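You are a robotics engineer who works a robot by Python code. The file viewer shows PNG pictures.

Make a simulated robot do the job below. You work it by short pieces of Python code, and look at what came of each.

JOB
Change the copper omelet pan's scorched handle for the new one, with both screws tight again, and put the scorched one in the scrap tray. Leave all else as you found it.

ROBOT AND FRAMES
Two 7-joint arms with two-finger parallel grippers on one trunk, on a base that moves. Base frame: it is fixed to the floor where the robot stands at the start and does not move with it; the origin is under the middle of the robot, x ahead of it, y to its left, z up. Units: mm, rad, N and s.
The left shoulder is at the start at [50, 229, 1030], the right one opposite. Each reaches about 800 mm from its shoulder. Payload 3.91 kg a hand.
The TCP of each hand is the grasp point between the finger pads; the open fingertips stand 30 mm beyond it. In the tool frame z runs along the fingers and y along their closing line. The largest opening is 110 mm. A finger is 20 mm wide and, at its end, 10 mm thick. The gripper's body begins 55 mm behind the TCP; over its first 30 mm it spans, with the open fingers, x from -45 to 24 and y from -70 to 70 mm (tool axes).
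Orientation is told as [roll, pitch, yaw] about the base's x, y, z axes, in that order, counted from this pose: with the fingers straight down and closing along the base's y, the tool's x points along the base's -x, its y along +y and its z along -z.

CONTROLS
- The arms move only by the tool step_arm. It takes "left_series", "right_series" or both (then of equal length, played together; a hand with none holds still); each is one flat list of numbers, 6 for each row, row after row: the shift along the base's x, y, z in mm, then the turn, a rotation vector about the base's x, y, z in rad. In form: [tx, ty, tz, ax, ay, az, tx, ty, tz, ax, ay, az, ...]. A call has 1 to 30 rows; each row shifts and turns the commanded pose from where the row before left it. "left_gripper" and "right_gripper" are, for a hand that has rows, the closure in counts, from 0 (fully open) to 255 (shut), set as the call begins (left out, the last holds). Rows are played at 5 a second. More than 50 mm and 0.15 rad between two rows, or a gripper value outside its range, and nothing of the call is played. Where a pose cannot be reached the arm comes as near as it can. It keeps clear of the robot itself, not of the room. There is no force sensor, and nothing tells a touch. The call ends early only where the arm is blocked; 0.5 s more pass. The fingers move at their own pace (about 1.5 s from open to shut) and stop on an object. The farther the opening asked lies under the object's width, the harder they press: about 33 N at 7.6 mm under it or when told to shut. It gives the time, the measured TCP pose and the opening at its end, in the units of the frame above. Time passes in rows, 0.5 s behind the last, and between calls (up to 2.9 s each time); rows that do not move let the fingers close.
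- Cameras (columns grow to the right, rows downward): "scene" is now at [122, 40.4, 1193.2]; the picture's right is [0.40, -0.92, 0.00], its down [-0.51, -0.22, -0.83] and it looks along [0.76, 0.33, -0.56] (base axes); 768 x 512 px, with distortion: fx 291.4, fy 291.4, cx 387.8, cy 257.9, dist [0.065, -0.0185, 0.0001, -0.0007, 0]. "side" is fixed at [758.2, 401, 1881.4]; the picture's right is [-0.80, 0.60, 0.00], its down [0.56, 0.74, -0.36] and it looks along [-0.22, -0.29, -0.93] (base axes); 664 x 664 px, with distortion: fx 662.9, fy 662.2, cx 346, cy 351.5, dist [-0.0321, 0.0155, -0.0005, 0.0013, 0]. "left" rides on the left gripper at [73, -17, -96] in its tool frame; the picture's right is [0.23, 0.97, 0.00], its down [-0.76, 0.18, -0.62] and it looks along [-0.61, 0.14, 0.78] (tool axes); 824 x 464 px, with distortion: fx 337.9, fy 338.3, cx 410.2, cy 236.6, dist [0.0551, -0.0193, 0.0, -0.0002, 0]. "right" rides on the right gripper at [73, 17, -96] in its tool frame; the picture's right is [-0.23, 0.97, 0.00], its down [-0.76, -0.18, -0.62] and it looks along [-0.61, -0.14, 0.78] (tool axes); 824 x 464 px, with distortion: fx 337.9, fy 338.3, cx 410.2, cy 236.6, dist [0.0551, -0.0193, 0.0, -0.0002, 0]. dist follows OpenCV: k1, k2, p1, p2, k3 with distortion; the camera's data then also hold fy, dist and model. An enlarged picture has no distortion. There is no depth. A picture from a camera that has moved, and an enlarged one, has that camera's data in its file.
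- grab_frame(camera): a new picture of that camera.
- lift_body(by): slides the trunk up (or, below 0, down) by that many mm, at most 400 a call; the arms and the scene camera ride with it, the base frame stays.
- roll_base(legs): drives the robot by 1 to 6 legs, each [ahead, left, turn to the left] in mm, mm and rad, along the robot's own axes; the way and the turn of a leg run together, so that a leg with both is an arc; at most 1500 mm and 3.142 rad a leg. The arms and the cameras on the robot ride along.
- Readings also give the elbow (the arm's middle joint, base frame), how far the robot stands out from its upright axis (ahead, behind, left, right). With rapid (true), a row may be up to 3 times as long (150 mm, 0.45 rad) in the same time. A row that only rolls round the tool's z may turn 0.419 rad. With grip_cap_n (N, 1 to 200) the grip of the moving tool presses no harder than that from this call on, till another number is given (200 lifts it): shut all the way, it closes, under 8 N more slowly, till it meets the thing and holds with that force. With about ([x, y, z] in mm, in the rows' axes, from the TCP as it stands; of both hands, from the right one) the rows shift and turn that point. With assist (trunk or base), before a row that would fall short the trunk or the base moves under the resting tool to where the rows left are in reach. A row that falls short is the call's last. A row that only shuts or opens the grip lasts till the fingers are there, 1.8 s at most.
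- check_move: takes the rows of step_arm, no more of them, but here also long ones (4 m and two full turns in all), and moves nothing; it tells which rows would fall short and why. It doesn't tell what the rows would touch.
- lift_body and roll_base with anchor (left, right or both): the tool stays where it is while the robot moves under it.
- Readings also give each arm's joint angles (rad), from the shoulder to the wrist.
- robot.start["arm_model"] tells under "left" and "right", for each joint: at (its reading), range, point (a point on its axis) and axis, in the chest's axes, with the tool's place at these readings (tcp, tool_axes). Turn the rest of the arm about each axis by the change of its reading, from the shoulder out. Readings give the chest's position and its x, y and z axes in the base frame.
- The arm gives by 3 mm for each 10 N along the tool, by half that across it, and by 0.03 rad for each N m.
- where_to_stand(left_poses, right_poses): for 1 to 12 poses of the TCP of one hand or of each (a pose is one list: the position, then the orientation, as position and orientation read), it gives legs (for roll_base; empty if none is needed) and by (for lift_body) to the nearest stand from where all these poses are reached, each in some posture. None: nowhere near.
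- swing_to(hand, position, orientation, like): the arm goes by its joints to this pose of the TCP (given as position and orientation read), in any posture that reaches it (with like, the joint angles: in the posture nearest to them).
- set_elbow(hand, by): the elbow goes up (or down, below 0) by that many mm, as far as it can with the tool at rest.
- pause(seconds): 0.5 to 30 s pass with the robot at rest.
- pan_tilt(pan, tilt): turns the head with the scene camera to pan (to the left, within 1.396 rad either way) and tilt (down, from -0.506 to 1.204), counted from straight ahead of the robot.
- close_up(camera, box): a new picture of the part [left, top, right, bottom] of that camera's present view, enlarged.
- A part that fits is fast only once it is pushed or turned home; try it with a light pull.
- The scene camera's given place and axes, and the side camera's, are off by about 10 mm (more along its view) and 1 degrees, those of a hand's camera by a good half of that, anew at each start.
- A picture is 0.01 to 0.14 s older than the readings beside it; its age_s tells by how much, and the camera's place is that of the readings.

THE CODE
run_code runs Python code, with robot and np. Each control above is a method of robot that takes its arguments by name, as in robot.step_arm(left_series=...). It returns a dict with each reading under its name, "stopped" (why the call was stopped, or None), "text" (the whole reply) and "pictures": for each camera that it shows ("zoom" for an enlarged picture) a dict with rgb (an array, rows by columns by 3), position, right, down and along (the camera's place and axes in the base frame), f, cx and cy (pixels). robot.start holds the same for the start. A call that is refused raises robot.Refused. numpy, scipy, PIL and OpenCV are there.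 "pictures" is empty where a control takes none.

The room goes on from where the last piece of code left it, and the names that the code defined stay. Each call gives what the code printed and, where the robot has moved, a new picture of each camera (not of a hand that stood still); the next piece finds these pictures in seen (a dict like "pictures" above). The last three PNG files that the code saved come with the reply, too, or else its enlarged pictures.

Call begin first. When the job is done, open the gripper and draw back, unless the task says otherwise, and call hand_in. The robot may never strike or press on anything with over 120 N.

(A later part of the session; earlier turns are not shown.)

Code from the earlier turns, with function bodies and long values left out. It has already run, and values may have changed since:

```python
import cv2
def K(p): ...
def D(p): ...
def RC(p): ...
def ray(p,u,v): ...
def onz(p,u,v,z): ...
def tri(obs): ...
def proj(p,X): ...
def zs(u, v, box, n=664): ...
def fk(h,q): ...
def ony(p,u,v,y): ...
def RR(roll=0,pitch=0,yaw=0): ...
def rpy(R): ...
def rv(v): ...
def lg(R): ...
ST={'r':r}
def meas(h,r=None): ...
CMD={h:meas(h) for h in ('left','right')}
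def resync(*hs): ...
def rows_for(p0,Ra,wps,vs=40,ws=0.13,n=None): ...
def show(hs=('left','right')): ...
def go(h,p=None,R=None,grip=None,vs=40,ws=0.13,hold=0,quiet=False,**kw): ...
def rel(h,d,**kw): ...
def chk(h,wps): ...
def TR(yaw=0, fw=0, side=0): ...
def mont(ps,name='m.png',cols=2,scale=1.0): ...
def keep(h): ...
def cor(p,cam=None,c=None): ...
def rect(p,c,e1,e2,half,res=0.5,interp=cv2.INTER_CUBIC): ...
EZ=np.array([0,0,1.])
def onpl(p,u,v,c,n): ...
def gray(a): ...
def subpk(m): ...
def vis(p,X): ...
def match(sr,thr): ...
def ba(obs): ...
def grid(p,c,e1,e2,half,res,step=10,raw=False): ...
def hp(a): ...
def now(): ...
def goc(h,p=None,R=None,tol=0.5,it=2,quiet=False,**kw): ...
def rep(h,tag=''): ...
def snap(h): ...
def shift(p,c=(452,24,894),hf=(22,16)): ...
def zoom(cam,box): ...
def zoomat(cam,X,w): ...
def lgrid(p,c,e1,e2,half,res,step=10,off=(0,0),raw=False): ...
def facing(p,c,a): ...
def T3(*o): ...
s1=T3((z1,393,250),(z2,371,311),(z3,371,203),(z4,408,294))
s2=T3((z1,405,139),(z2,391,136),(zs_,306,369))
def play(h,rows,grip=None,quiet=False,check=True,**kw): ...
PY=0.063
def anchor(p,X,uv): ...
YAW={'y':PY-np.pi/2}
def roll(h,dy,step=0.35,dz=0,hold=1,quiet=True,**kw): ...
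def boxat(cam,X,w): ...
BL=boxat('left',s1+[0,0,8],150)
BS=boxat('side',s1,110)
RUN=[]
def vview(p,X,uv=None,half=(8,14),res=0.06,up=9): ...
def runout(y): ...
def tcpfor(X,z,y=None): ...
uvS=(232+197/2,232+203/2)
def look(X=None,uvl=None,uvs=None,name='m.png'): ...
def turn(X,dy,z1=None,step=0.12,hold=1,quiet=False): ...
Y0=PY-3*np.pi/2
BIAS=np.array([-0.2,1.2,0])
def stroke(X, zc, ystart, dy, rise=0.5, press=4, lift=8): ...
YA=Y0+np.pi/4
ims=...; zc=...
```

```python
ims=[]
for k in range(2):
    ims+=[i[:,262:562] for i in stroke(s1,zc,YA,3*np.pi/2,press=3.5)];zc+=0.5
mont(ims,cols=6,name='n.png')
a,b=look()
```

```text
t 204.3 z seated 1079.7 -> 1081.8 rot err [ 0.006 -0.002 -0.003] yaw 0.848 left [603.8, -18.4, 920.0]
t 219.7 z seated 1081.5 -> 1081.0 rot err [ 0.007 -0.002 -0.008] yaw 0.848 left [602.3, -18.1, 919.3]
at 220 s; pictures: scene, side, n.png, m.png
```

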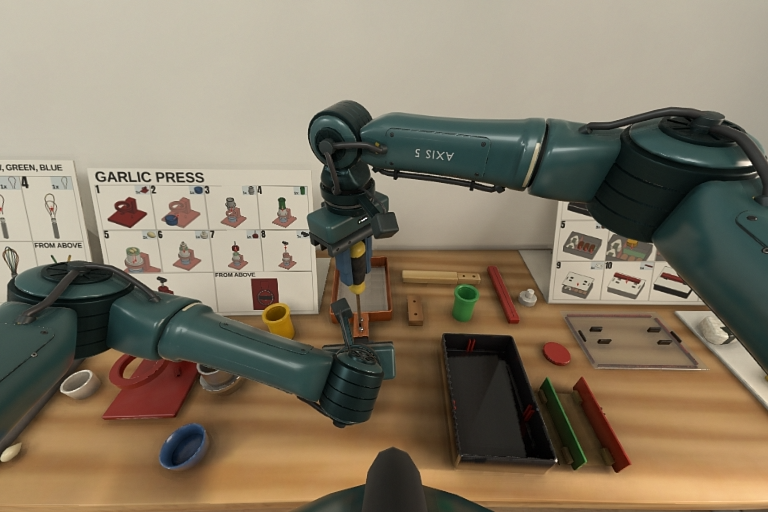

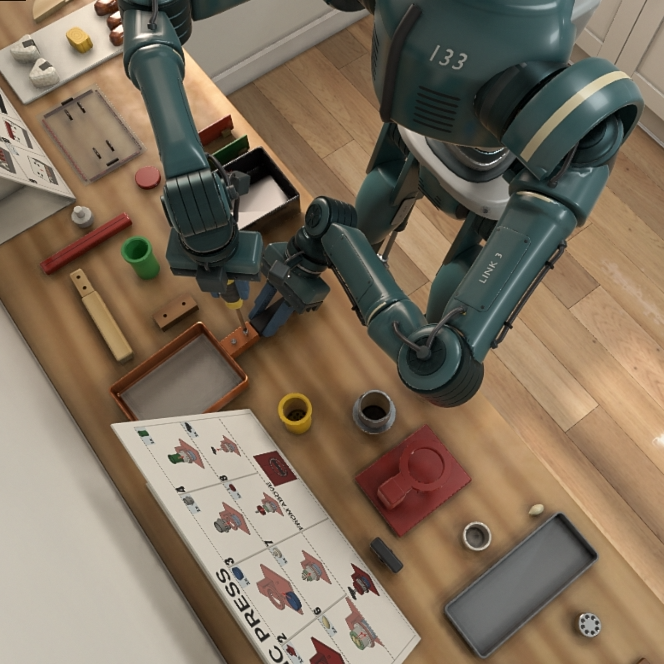

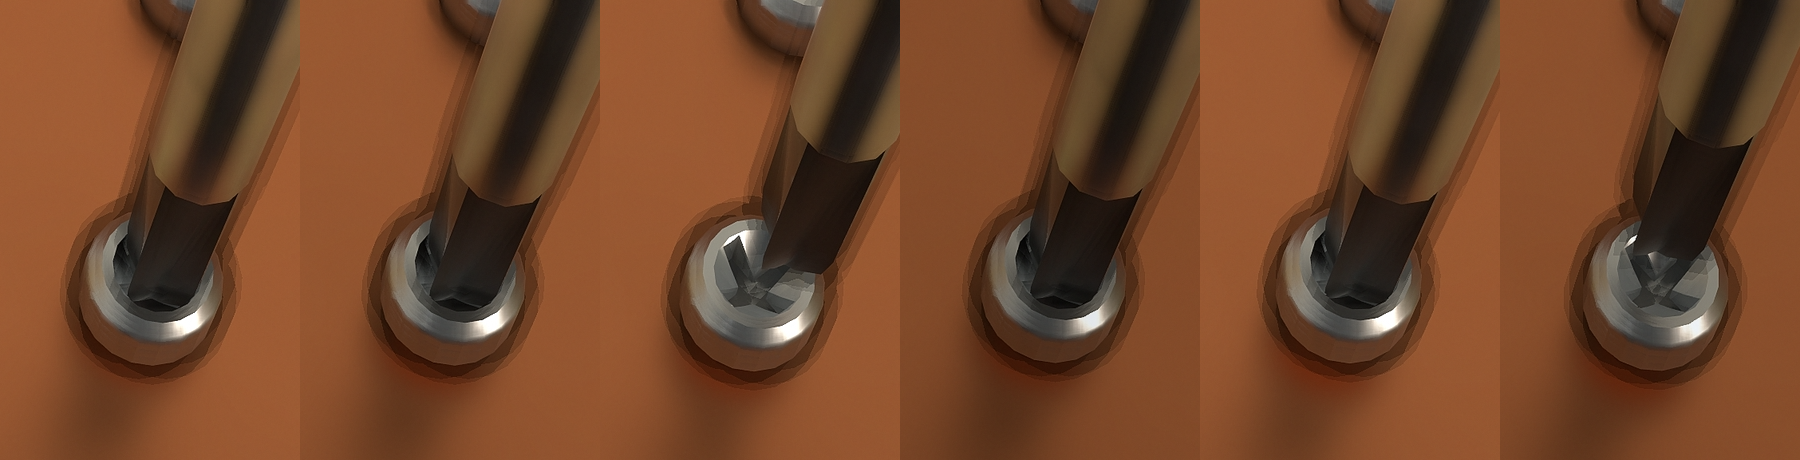

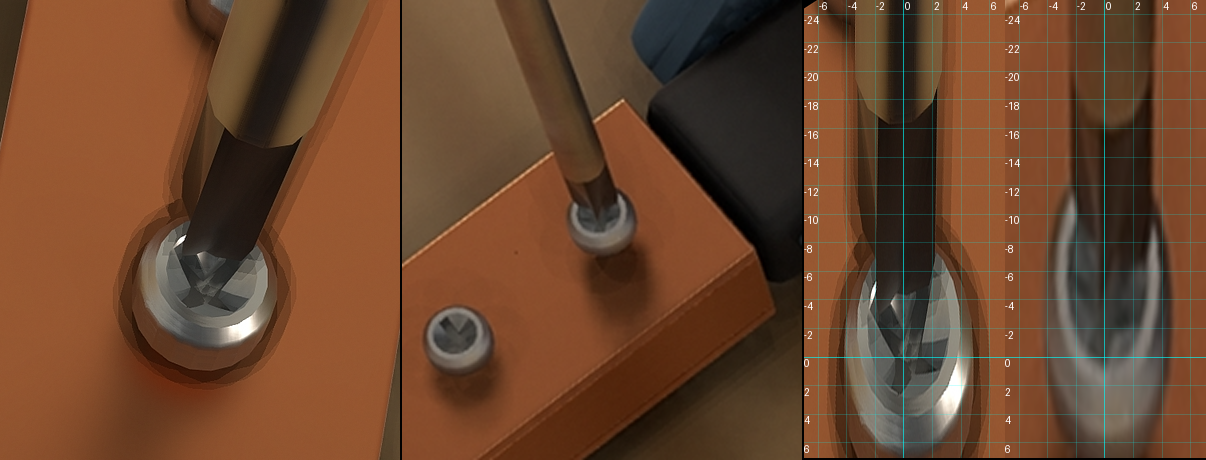

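```python
REFS=RUN[2][3]
def mshift(ref,img,c,hw,sr=25,dy=(0,0)):
    u,v=int(round(c[0])),int(round(c[1]));g=lambda a:cv2.GaussianBlur(np.asarray(a).astype(np.float32),(0,0),0.8)
    T=g(ref)[v-hw+dy[0]:v+hw+dy[1],u-hw:u+hw];I=g(img)[v-hw+dy[0]-sr:v+hw+dy[1]+sr,u-hw-sr:u+hw+sr]
    i,j,s=subpk(cv2.matchTemplate(I,T,cv2.TM_CCOEFF_NORMED));return np.array([i-sr,j-sr]),s
uvS2=(232+50/2,232+312/2)
def rise1(b):
    d1,a1=mshift(REFS['rgb'],b['rgb'],uvS,19,dy=(17,2));d2,a2=mshift(REFS['rgb'],b['rgb'],uvS2,20)
    J=proj(cor(REFS),s1+EZ)[0]-proj(cor(REFS),s1)[0];return round((d1-d2)@J/(J@J),2),d1,d2,round(a1,2),round(a2,2)
print(rise1(b))
ims=[]
for k in range(2):
    ims+=[i[:,262:562] for i in stroke(s1,zc,YA,3*np.pi/2,press=3.5,lift=9)];zc+=0.5
    a,b=look();print(rise1(b))
mont(ims,cols=6,name='n.png')
```

```text
(np.float64(3.42), array([-0.902, -5.79 ]), array([ 0.198, -0.49 ]), np.float32(0.94), np.float32(0.98))
t 235.5 z seated 1081.7 -> 1082.0 rot err [ 0.008 -0.003 -0.008] yaw 0.848 left [603.3, -19.6, 920.2]
(np.float64(3.29), array([-0.858, -5.652]), array([ 0.165, -0.542]), np.float32(0.95), np.float32(0.98))
t 251.4 z seated 1080.6 -> 1081.3 rot err [ 0.005 -0.007 -0.006] yaw 0.848 left [602.8, -18.3, 918.9]
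(np.float64(3.31), array([-1.306, -6.768]), array([-0.158, -1.667]), np.float32(0.95), np.float32(0.99))
at 251 s; pictures: scene, side, m.png, n.png
```

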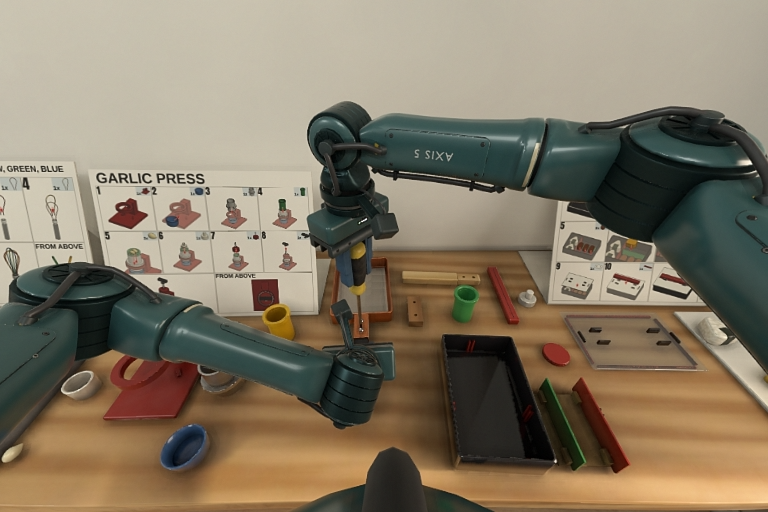

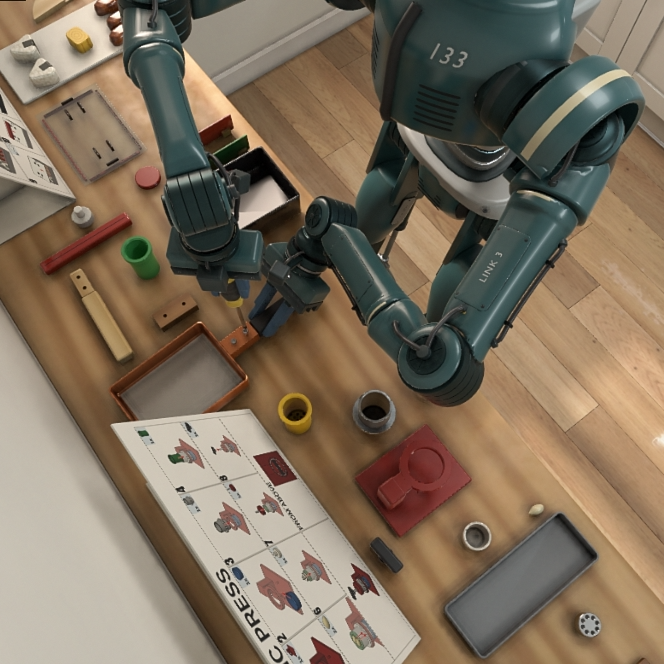

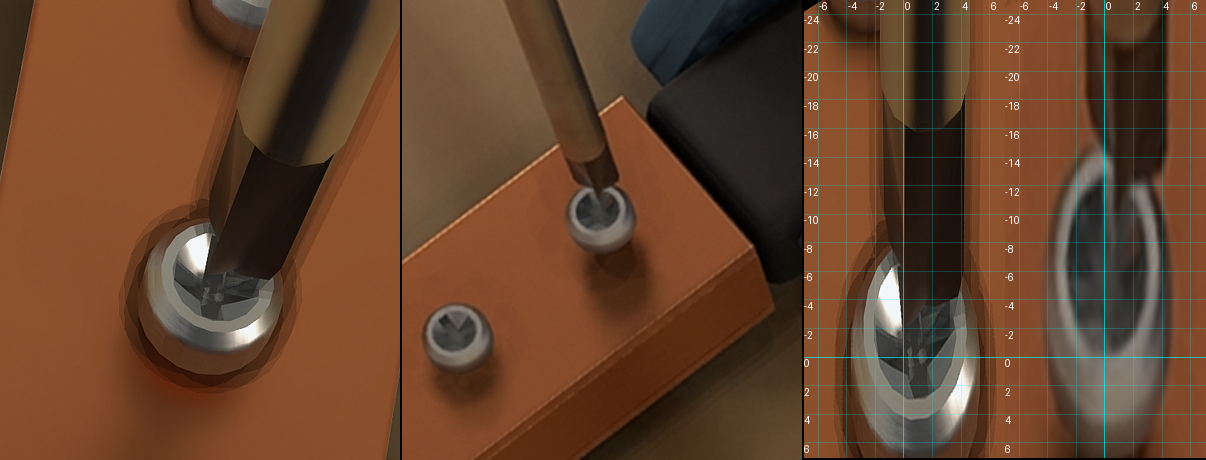

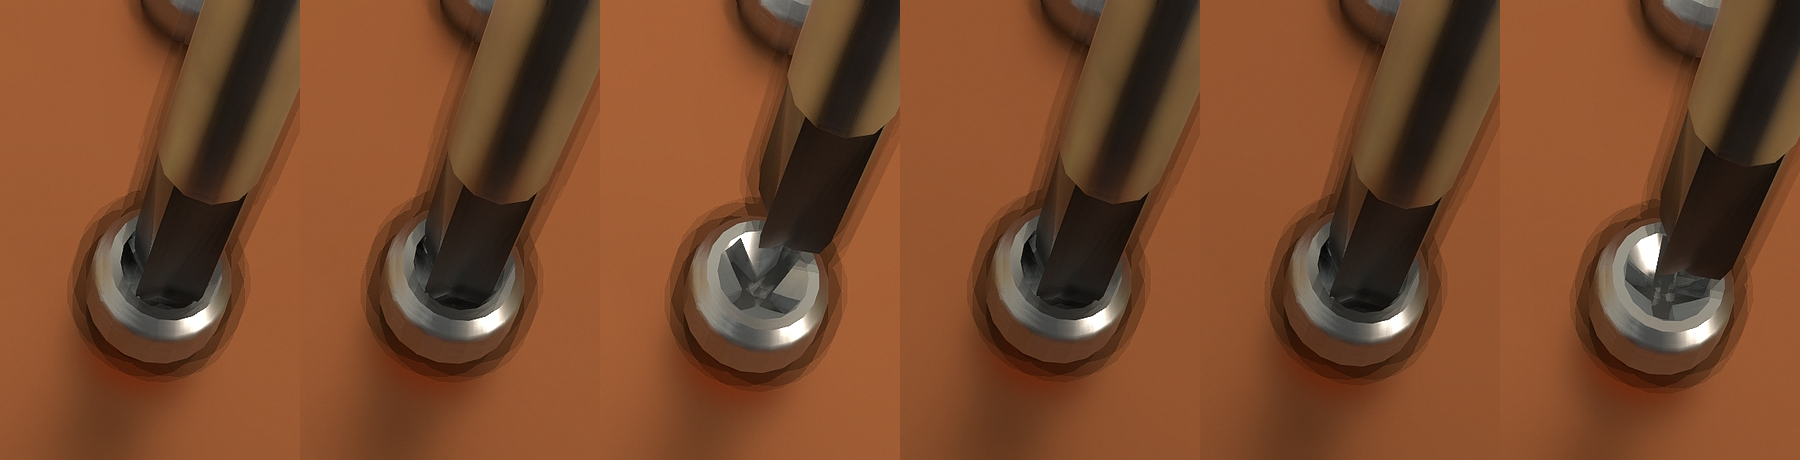

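```python
zc=1081.5
turn(s1,-np.pi/4,quiet=True)
go('right',tcpfor(s1,zc+3),vs=3,hold=1,quiet=True)
go('right',tcpfor(s1,zc-2),vs=2,hold=1)
ims=[zoom('left',BL)['rgb'][:,262:562]];ims2=[zoom('side',BS)['rgb'][252:382,272:392]]
for dz in (1,2.5,4,6,9):
    go('right',tcpfor(s1,zc+dz),vs=1,hold=1)
    ims.append(zoom('left',BL)['rgb'][:,262:562]);ims2.append(zoom('side',BS)['rgb'][252:382,272:392])
mont(ims+[cv2.resize(i,None,fx=2.5,fy=2.5,interpolation=cv2.INTER_CUBIC) for i in ims2],cols=6,name='n.png')
```

```text
right t 255.1 pos [ 649.7  -15.7 1080.9] rpy [ 0.002 -0.003  0.058] open 29.1 err [0.714 0.24  1.4  ] [ 0.002 -0.003 -0.005] q [ 1.712  0.051 -1.644  1.325 -1.419  1.539 -1.939] elb [540.3, -294.3, 1276.9]
right t 256.0 pos [ 648.7  -17.2 1082.1] rpy [-0.001 -0.005  0.059] open 29.1 err [-0.286 -1.26  -0.4  ] [-0.001 -0.005 -0.004] q [ 1.714  0.047 -1.644  1.323 -1.419  1.543 -1.937] elb [539.3, -294.7, 1276.4]
right t 256.7 pos [ 648.8  -17.6 1082.1] rpy [ 0.003 -0.003  0.061] open 29.1 err [-0.186 -1.66  -1.9  ] [ 0.003 -0.003 -0.002] q [ 1.714  0.051 -1.642  1.326 -1.419  1.541 -1.937] elb [537.7, -296.7, 1276.9]
right t 257.4 pos [ 648.3  -16.5 1080. ] rpy [ 0.005 -0.001  0.061] open 29.1 err [-0.686 -0.56  -5.5  ] [ 0.005 -0.001 -0.002] q [ 1.714  0.052 -1.642  1.326 -1.417  1.539 -1.937] elb [537.8, -294.9, 1276.9]
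right t 258.5 pos [ 648.5  -16.  1083.9] rpy [ 0.005 -0.005  0.061] open 29.1 err [-0.486 -0.06  -3.6  ] [ 0.005 -0.005 -0.002] q [ 1.717  0.052 -1.641  1.33  -1.417  1.541 -1.934] elb [537.1, -297.3, 1280.9]
right t 259.4 pos [ 646.7  -16.2 1087.1] rpy [0.006 0.    0.061] open 29.1 err [-2.286 -0.26  -3.4  ] [ 0.006  0.    -0.002] q [ 1.721  0.054 -1.635  1.332 -1.41   1.548 -1.934] elb [538.4, -296.1, 1278.9]
at 259 s; pictures: scene, right, side, n.png
```

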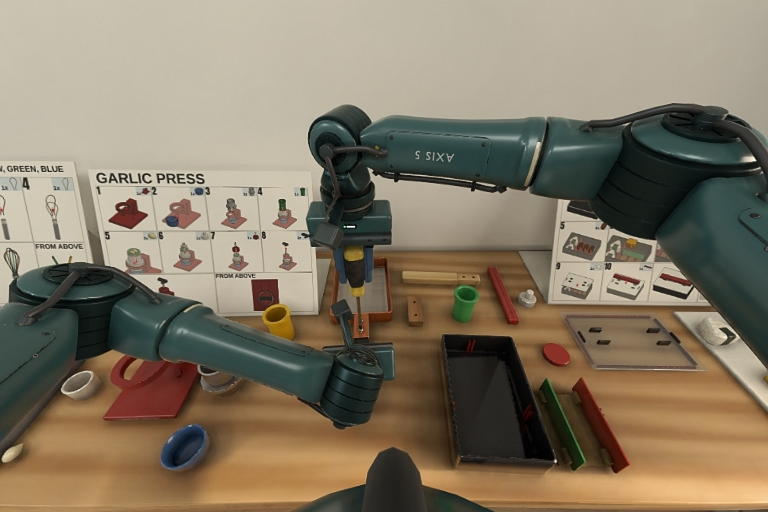

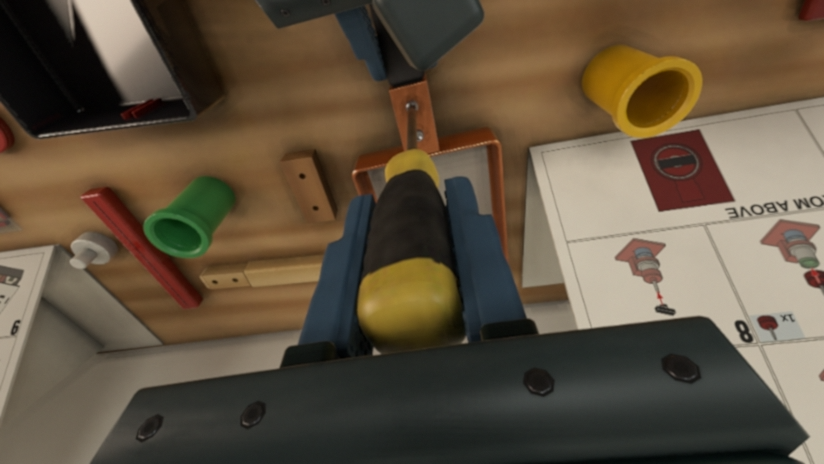

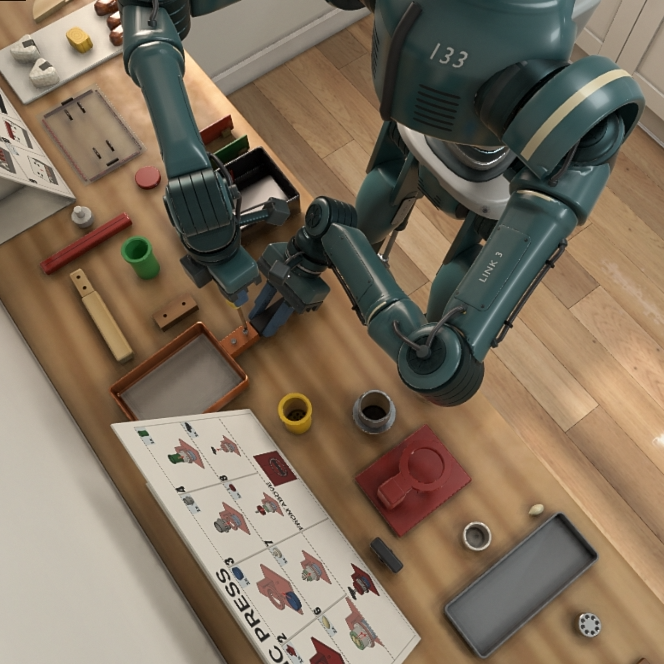

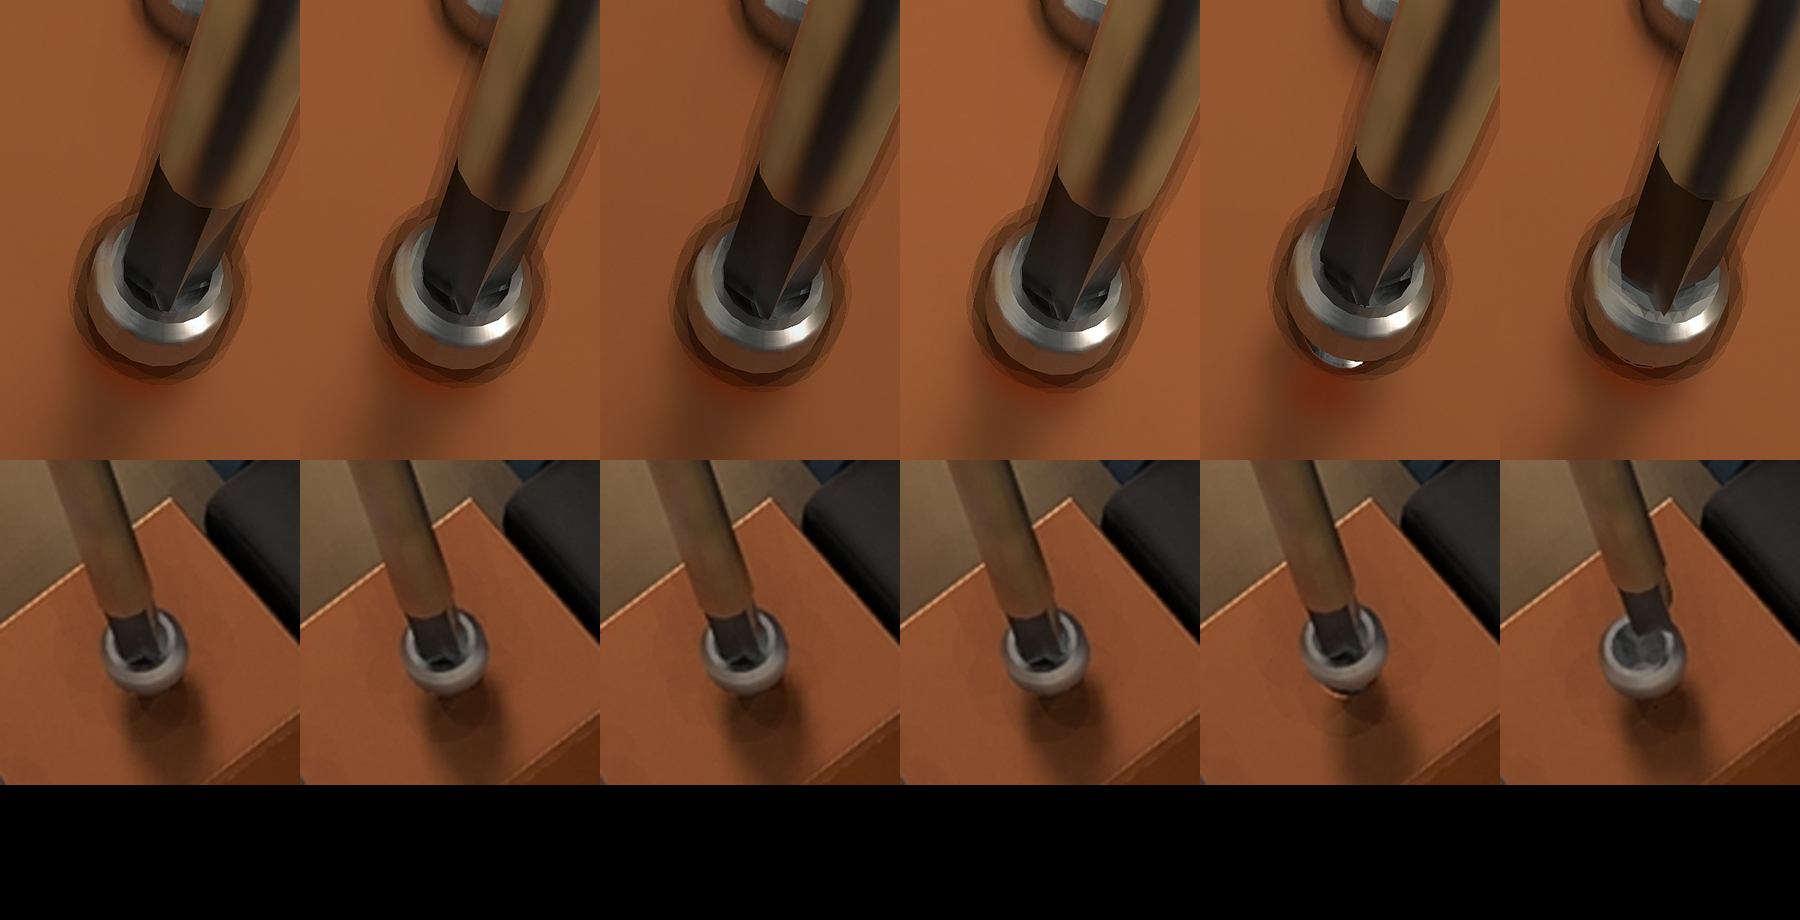

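```python
rep('right');now();rep('right');now();rep('right')
go('right',tcpfor(s1,1100),vs=3,hold=3);rep('right')
roll('right',Y0-YAW['y'],hold=1);rep('right')
go('right',tcpfor(s2,1100),vs=8,hold=1,quiet=True)
go('right',tcpfor(s2,1088),vs=4,hold=3);rep('right')
BL1,BS1=BL,BS
BL=boxat('left',s2+[0,0,4],150)
a=zoom('left',BL);b=zoom('side',BS)
print(proj(cor(a),s2),proj(cor(b),s2))
```

```text
259.4 cmd [ 648.986  -15.94  1090.5  ] meas [ 646.7  -16.2 1087.1] d [-2.286 -0.26  -3.4  ] [ 5.988  0.372 -2.   ] chest [182.7, -70.0, 1232.6]
 259.9 cmd [ 648.986  -15.94  1090.5  ] meas [ 646.8  -16.1 1087.2] d [-2.186 -0.16  -3.3  ] [ 6.112 -1.624 -1.994] chest [182.7, -70.0, 1232.6]
 260.4 cmd [ 648.986  -15.94  1090.5  ] meas [ 646.8  -16.1 1087.2] d [-2.186 -0.16  -3.3  ] [ 6.112 -1.624 -1.994] chest [182.7, -70.0, 1232.6]
right t 261.9 pos [ 647.5  -16.5 1095.9] rpy [ 0.006 -0.002  0.061] open 29.1 err [-1.486 -0.56  -4.1  ] [ 0.006 -0.002 -0.002] q [ 1.735  0.049 -1.625  1.323 -1.4    1.564 -1.937] elb [540.1, -295.6, 1285.3]
 261.9 cmd [ 648.986  -15.94  1100.   ] meas [ 647.5  -16.5 1095.9] d [-1.486 -0.56  -4.1  ] [ 6.112 -1.624 -1.994] chest [182.7, -70.0, 1232.6]
 265.2 cmd [ 648.986  -15.94  1100.   ] meas [ 648.3  -16.2 1096.5] d [-0.686 -0.26  -3.5  ] [-0.     0.    -4.796] chest [182.0, -70.1, 1229.6]
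right t 267.6 pos [ 671.8  -14.2 1083.5] rpy [0.    0.001 1.629] open 29.1 err [-2.606  0.584 -4.5  ] [-0.001 -0.    -0.005] q [ 1.983 -0.063 -2.056  1.194 -0.979  1.297  2.578] elb [515.7, -262.1, 1346.1]
 267.6 cmd [ 674.406  -14.784 1088.   ] meas [ 671.8  -14.2 1083.5] d [-2.606  0.584 -4.5  ] [-0.998 -0.061 -4.796] chest [182.0, -70.1, 1229.6]
[[397.625 188.568]] [[256.385 386.616]]
at 268 s; pictures: scene, right, side, 389_zoom.png, 390_zoom.png
```

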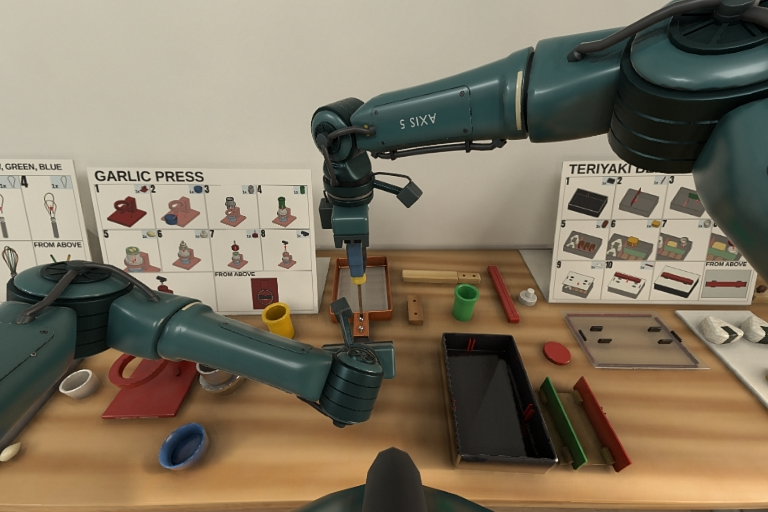

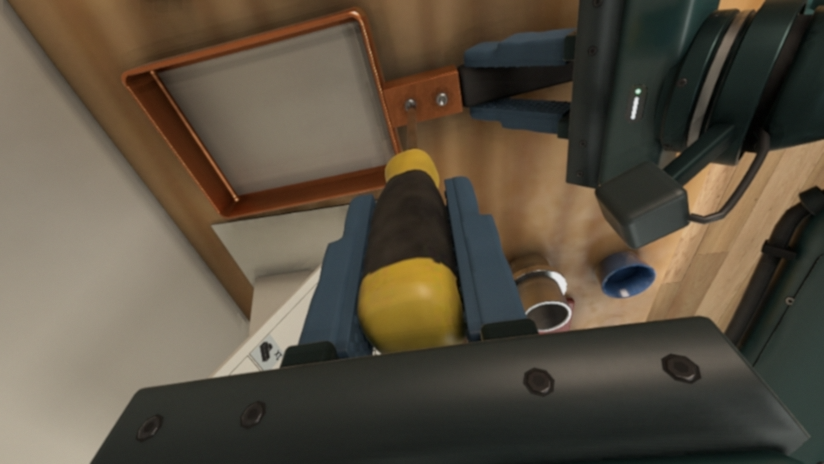

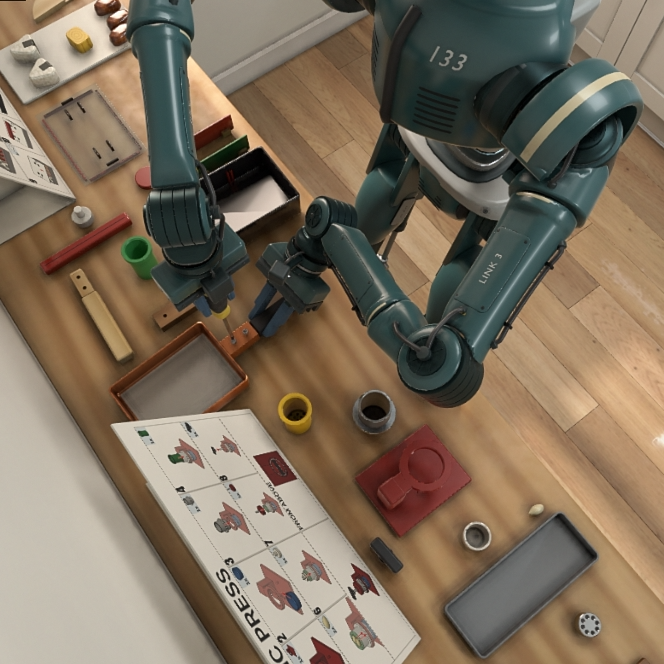

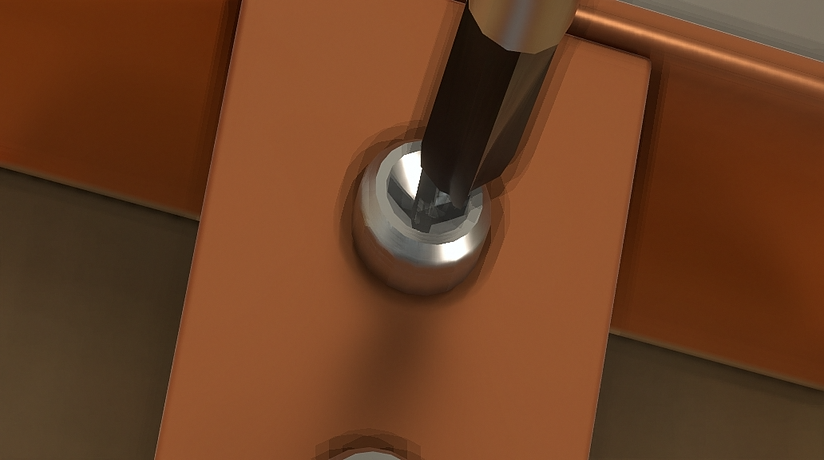

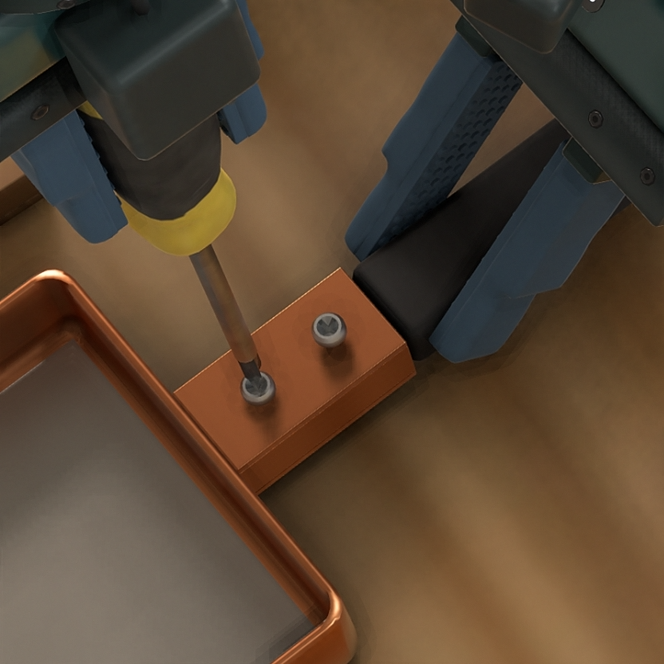

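```python
def fix(h,d=(0,0,2.),n=2,quiet=False):
    E=[]
    for k in range(n):
        rel(h,d,hold=1,quiet=True);E.append(meas(h)[0]-CMD[h][0])
        rel(h,-np.array(d),hold=1,quiet=True);E.append(meas(h)[0]-CMD[h][0])
    e=np.mean(E,0);CMD[h]=(CMD[h][0]+e,CMD[h][1])
    if not quiet: print('fix',h,e,np.std(E,0))
    return e
rel('right',[0,0,3],quiet=True)
fix('right')
BIAS=np.array([-0.3,0.6,0])
go('right',tcpfor(s2,1085),vs=2,hold=2)
uvL=(429,191);uvS=(257,385.5)
a,b=look(s2)
```

```text
fix right [-1.306 -0.241 -3.1  ] [0.354 1.028 1.475]
right t 271.3 pos [ 673.5  -14.8 1085.4] rpy [0.    0.001 1.629] open 29.1 err [-1.006 -0.616  0.4  ] [-0.001 -0.    -0.005] q [ 1.981 -0.068 -2.054  1.183 -0.979  1.302  2.574] elb [515.1, -264.7, 1342.2]
at 271 s; pictures: scene, side, m.png
```

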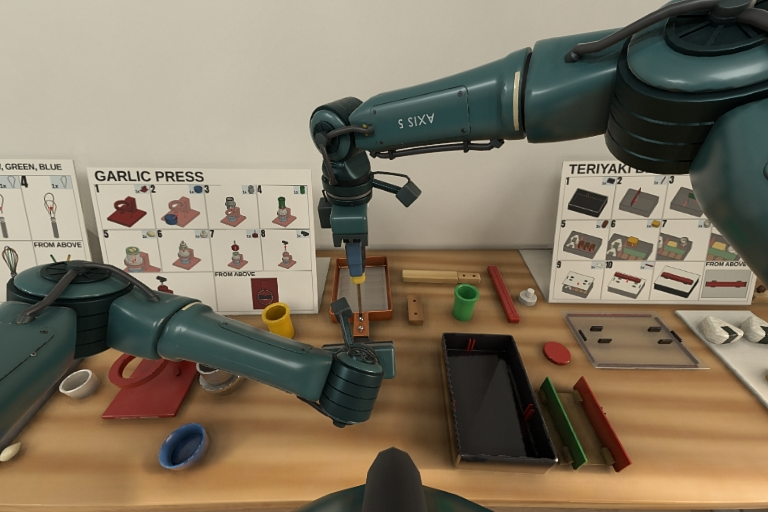

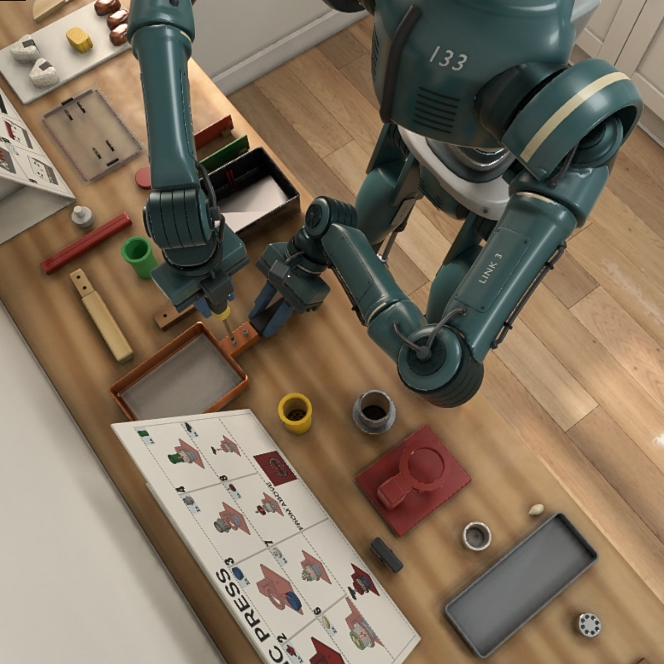

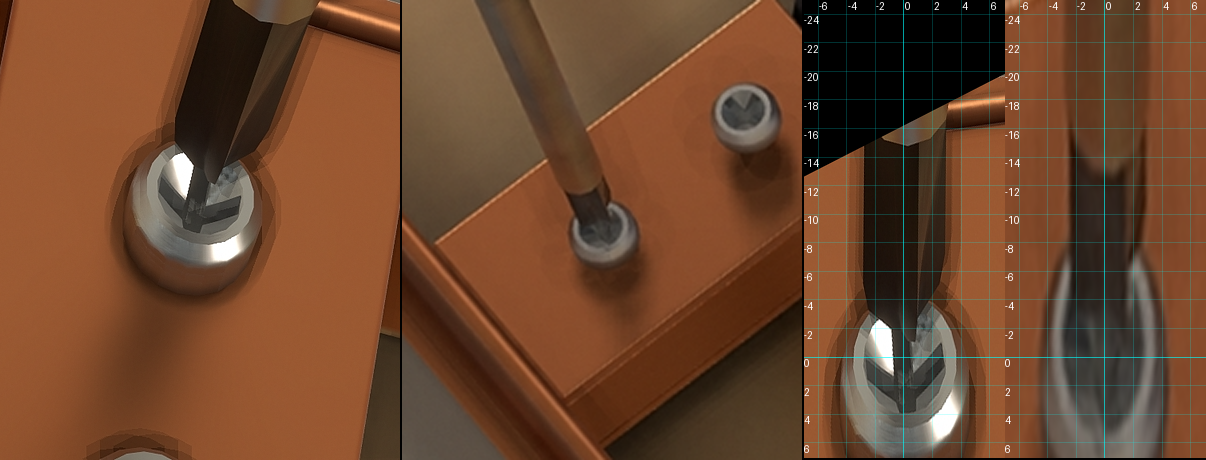

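```python
REF2=b;uvS1=(329,329)
def rise2(b):
    d1,a1=mshift(REF2['rgb'],b['rgb'],uvS,19,dy=(17,2));d2,a2=mshift(REF2['rgb'],b['rgb'],(405,350),25)
    J=proj(cor(REF2),s2+EZ)[0]-proj(cor(REF2),s2)[0];return round((d1-d2)@J/(J@J),2),d1,d2,round(a1,2),round(a2,2)
zc=1080;ims=[]
for ys,dy in ((Y0,7*np.pi/4),(YA,3*np.pi/2)):
    ims+=[i[:360,279:579] for i in stroke(s2,zc,ys,dy,press=3.5,lift=9,rise=0.7)];zc+=0.7
    rep('right');a,b=look(s2);print(rise2(b))
mont(ims,cols=6,name='n.png')
```

```text
t 285.1 z seated 1078.5 -> 1078.5 rot err [-0.002  0.002 -0.007] yaw 0.848 left [603.1, -17.9, 919.2]
 285.1 cmd [ 673.874  -14.259 1089.7  ] meas [ 672.5  -13.8 1087.5] d [-1.374  0.459 -2.2  ] [  0.583   2.159 -10.399] chest [182.4, -70.6, 1233.8]
(np.float64(0.36), array([-0.269, -0.39 ]), array([-0.023,  0.106]), np.float32(0.97), np.float32(1.0))
t 300.5 z seated 1078.9 -> 1081.2 rot err [-0.003 -0.001 -0.011] yaw 0.848 left [602.2, -19.9, 919.4]
 300.5 cmd [ 673.874  -14.259 1090.4  ] meas [ 674.5  -13.3 1086.5] d [ 0.626  0.959 -3.9  ] [  2.824   0.163 -10.396] chest [182.5, -70.5, 1230.6]
(np.float64(0.85), array([-0.541, -1.014]), array([-0.002,  0.19 ]), np.float32(0.97), np.float32(1.0))
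at 300 s; pictures: scene, right, side, m.png, n.png
```

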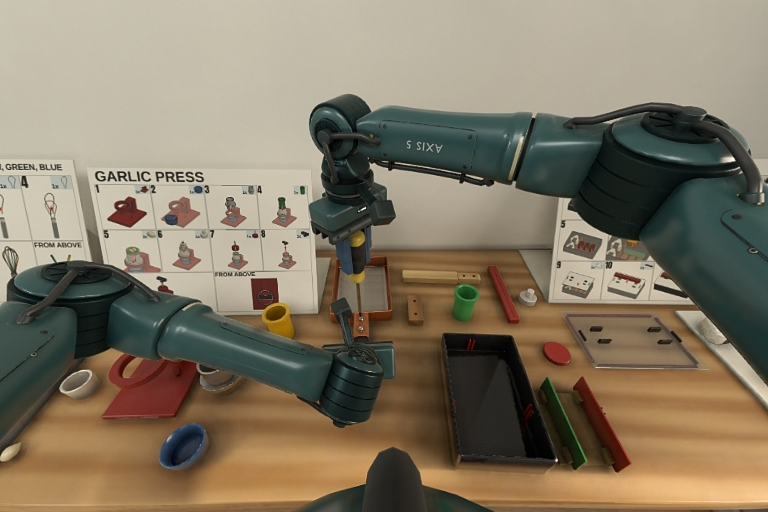

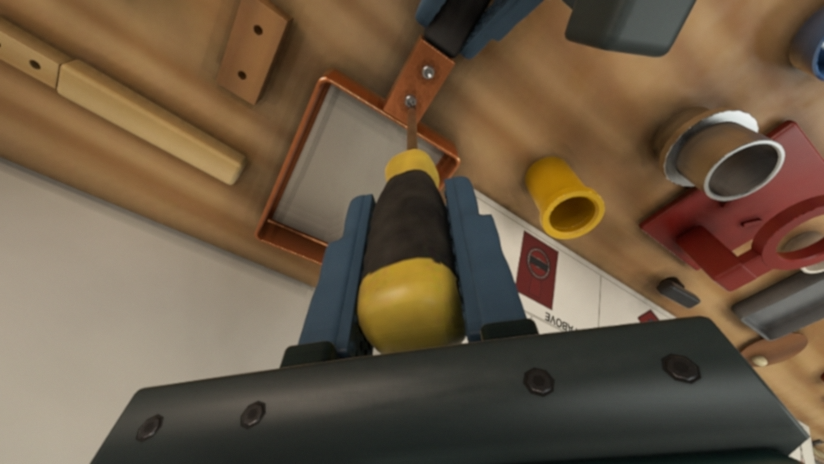

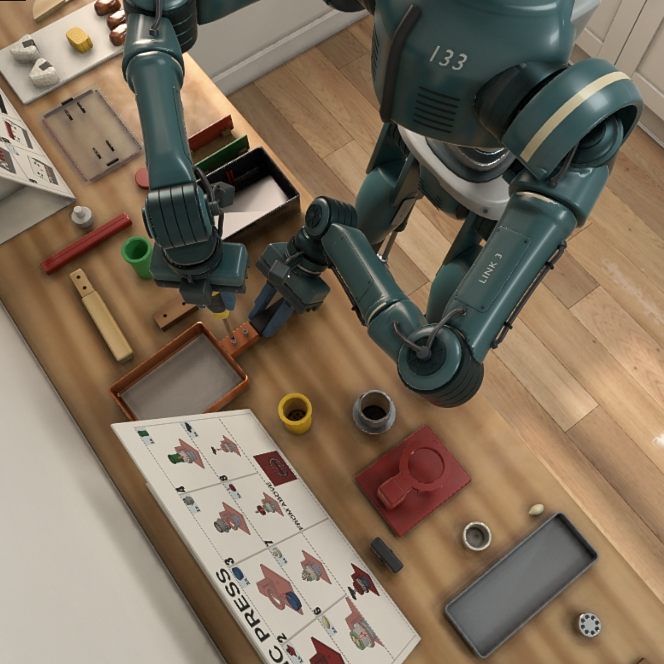

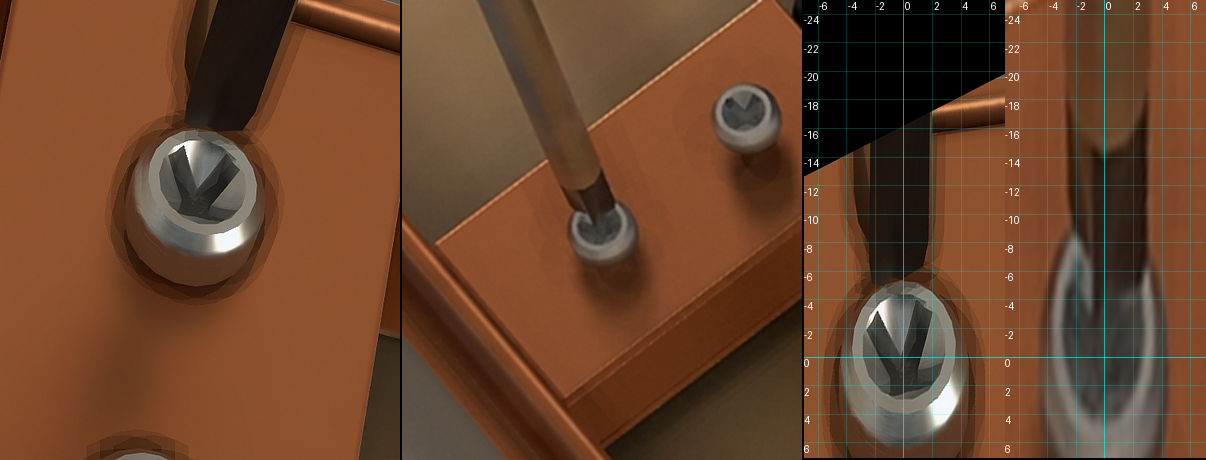

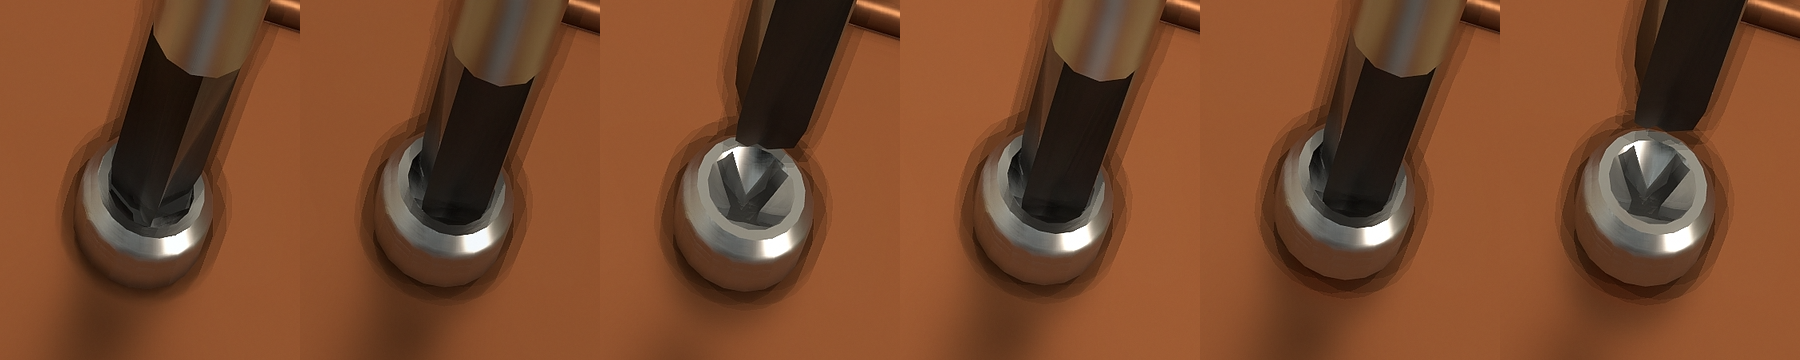

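```python
ims=[]
for k in range(2):
    fix('right',n=1)
    ims+=[i[:360,279:579] for i in stroke(s2,zc,YA,3*np.pi/2,press=3.5,lift=9,rise=0.5)];zc+=0.5
    rep('right');a,b=look(s2);print(rise2(b))
mont(ims,cols=6,name='n.png')
```

```text
fix right [ 0.276  1.009 -1.8  ] [0.35 0.65 0.  ]
t 317.3 z seated 1080.3 -> 1080.2 rot err [ 0.004 -0.003 -0.01 ] yaw 0.848 left [602.1, -19.9, 919.4]
 317.3 cmd [ 673.874  -14.259 1090.9  ] meas [ 673.   -14.2 1090.2] d [-0.874  0.059 -0.7  ] [-1.659  4.153 -9.402] chest [181.4, -70.2, 1232.3]
(np.float64(1.4), array([-0.9  , -1.924]), array([-0.013,  0.065]), np.float32(0.98), np.float32(1.0))
fix right [-0.724 -1.241 -0.6  ] [0.45 0.4  0.2 ]
t 333.7 z seated 1079.2 -> 1080.9 rot err [-0.001 -0.001 -0.007] yaw 0.848 left [602.2, -19.9, 919.4]
 333.7 cmd [ 673.874  -14.259 1091.4  ] meas [ 673.9  -13.7 1090.9] d [ 0.026  0.559 -0.5  ] [ 0.    -0.    -7.398] chest [182.7, -70.9, 1229.2]
(np.float64(1.88), array([-1.2  , -2.544]), array([0.002, 0.107]), np.float32(0.96), np.float32(1.0))
at 334 s; pictures: scene, side, m.png, n.png
```

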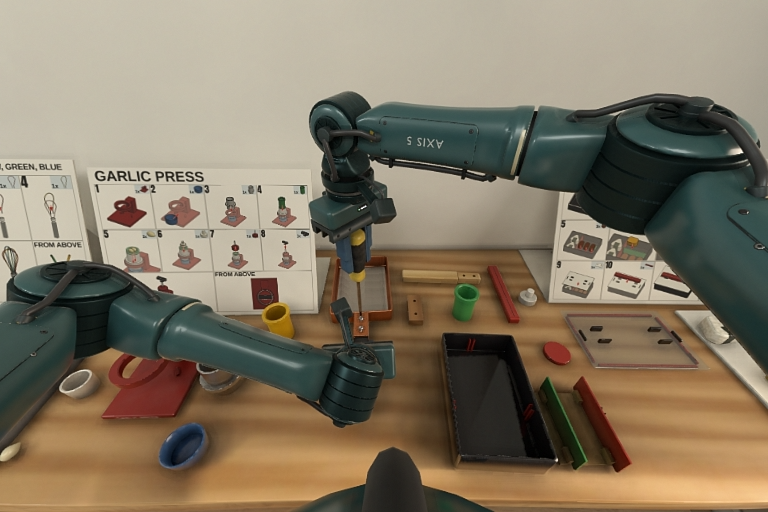

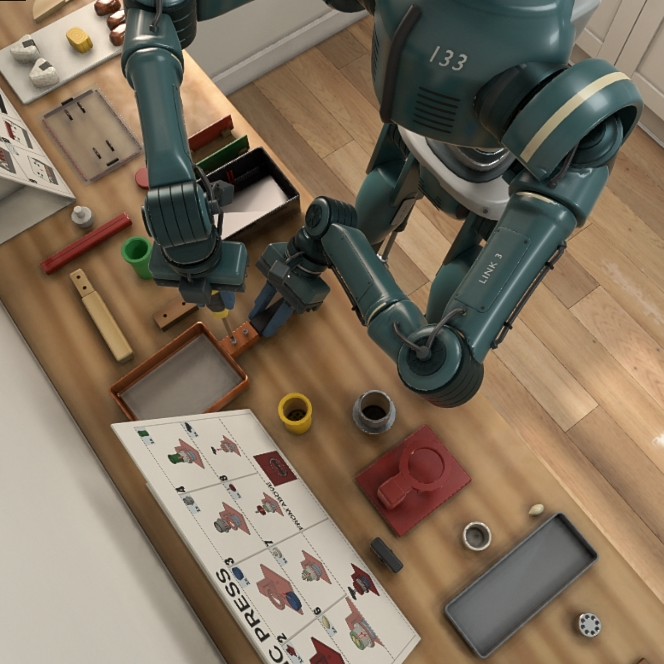

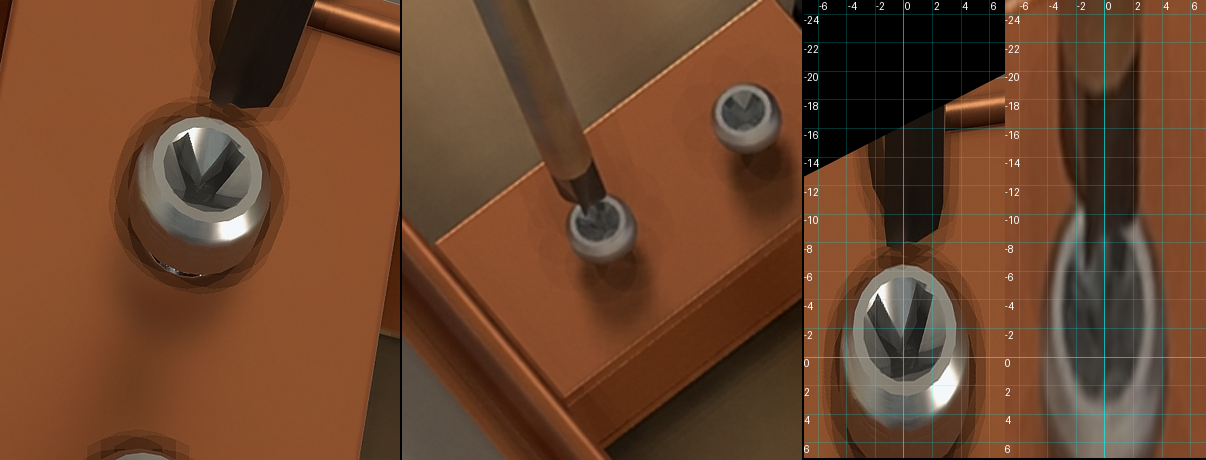

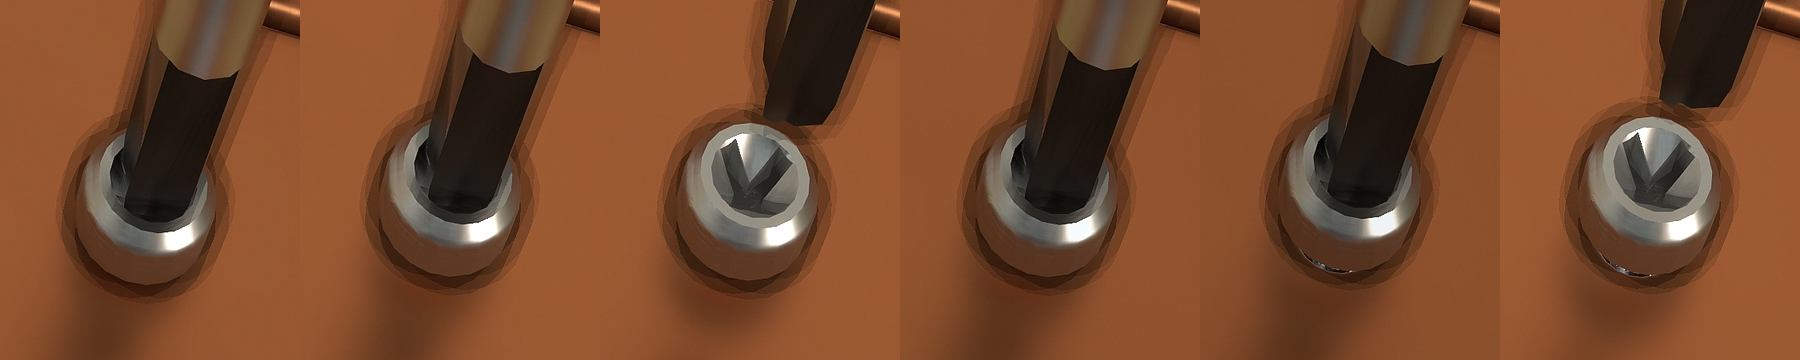

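```python
ims=[]
for k in range(2):
    fix('right',n=1)
    ims+=[i[:360,279:579] for i in stroke(s2,zc,YA,3*np.pi/2,press=3.5,lift=11,rise=0.3)];zc+=0.3
    rep('right');a,b=look(s2);print(rise2(b))
mont(ims,cols=6,name='n.png')
```

```text
fix right [ 0.076 -0.941 -1.05 ] [0.85 0.4  0.15]
t 351.0 z seated 1081.1 -> 1081.2 rot err [-0.002 -0.002 -0.01 ] yaw 0.848 left [602.1, -19.9, 919.4]
 351.0 cmd [ 673.874  -14.259 1093.7  ] meas [ 674.7  -13.8 1093.1] d [ 0.826  0.459 -0.6  ] [  0.908  -3.489 -11.401] chest [181.8, -70.2, 1228.4]
(np.float64(1.46), array([-1.566, -1.555]), array([0.028, 0.214]), np.float32(0.95), np.float32(1.0))
fix right [-0.074  1.709  0.05 ] [0.4  0.35 1.25]
t 367.6 z seated 1080.0 -> 1082.6 rot err [ 0.005 -0.003 -0.012] yaw 0.848 left [602.1, -19.9, 919.4]
 367.6 cmd [ 673.874  -14.259 1094.   ] meas [ 673.1  -15.2 1094. ] d [-0.774 -0.941 -0.   ] [  6.474  -1.757 -12.389] chest [181.7, -70.4, 1230.9]
(np.float64(2.49), array([-2.775, -2.81 ]), array([0.053, 0.164]), np.float32(0.96), np.float32(1.0))
at 368 s; pictures: scene, side, m.png, n.png
```

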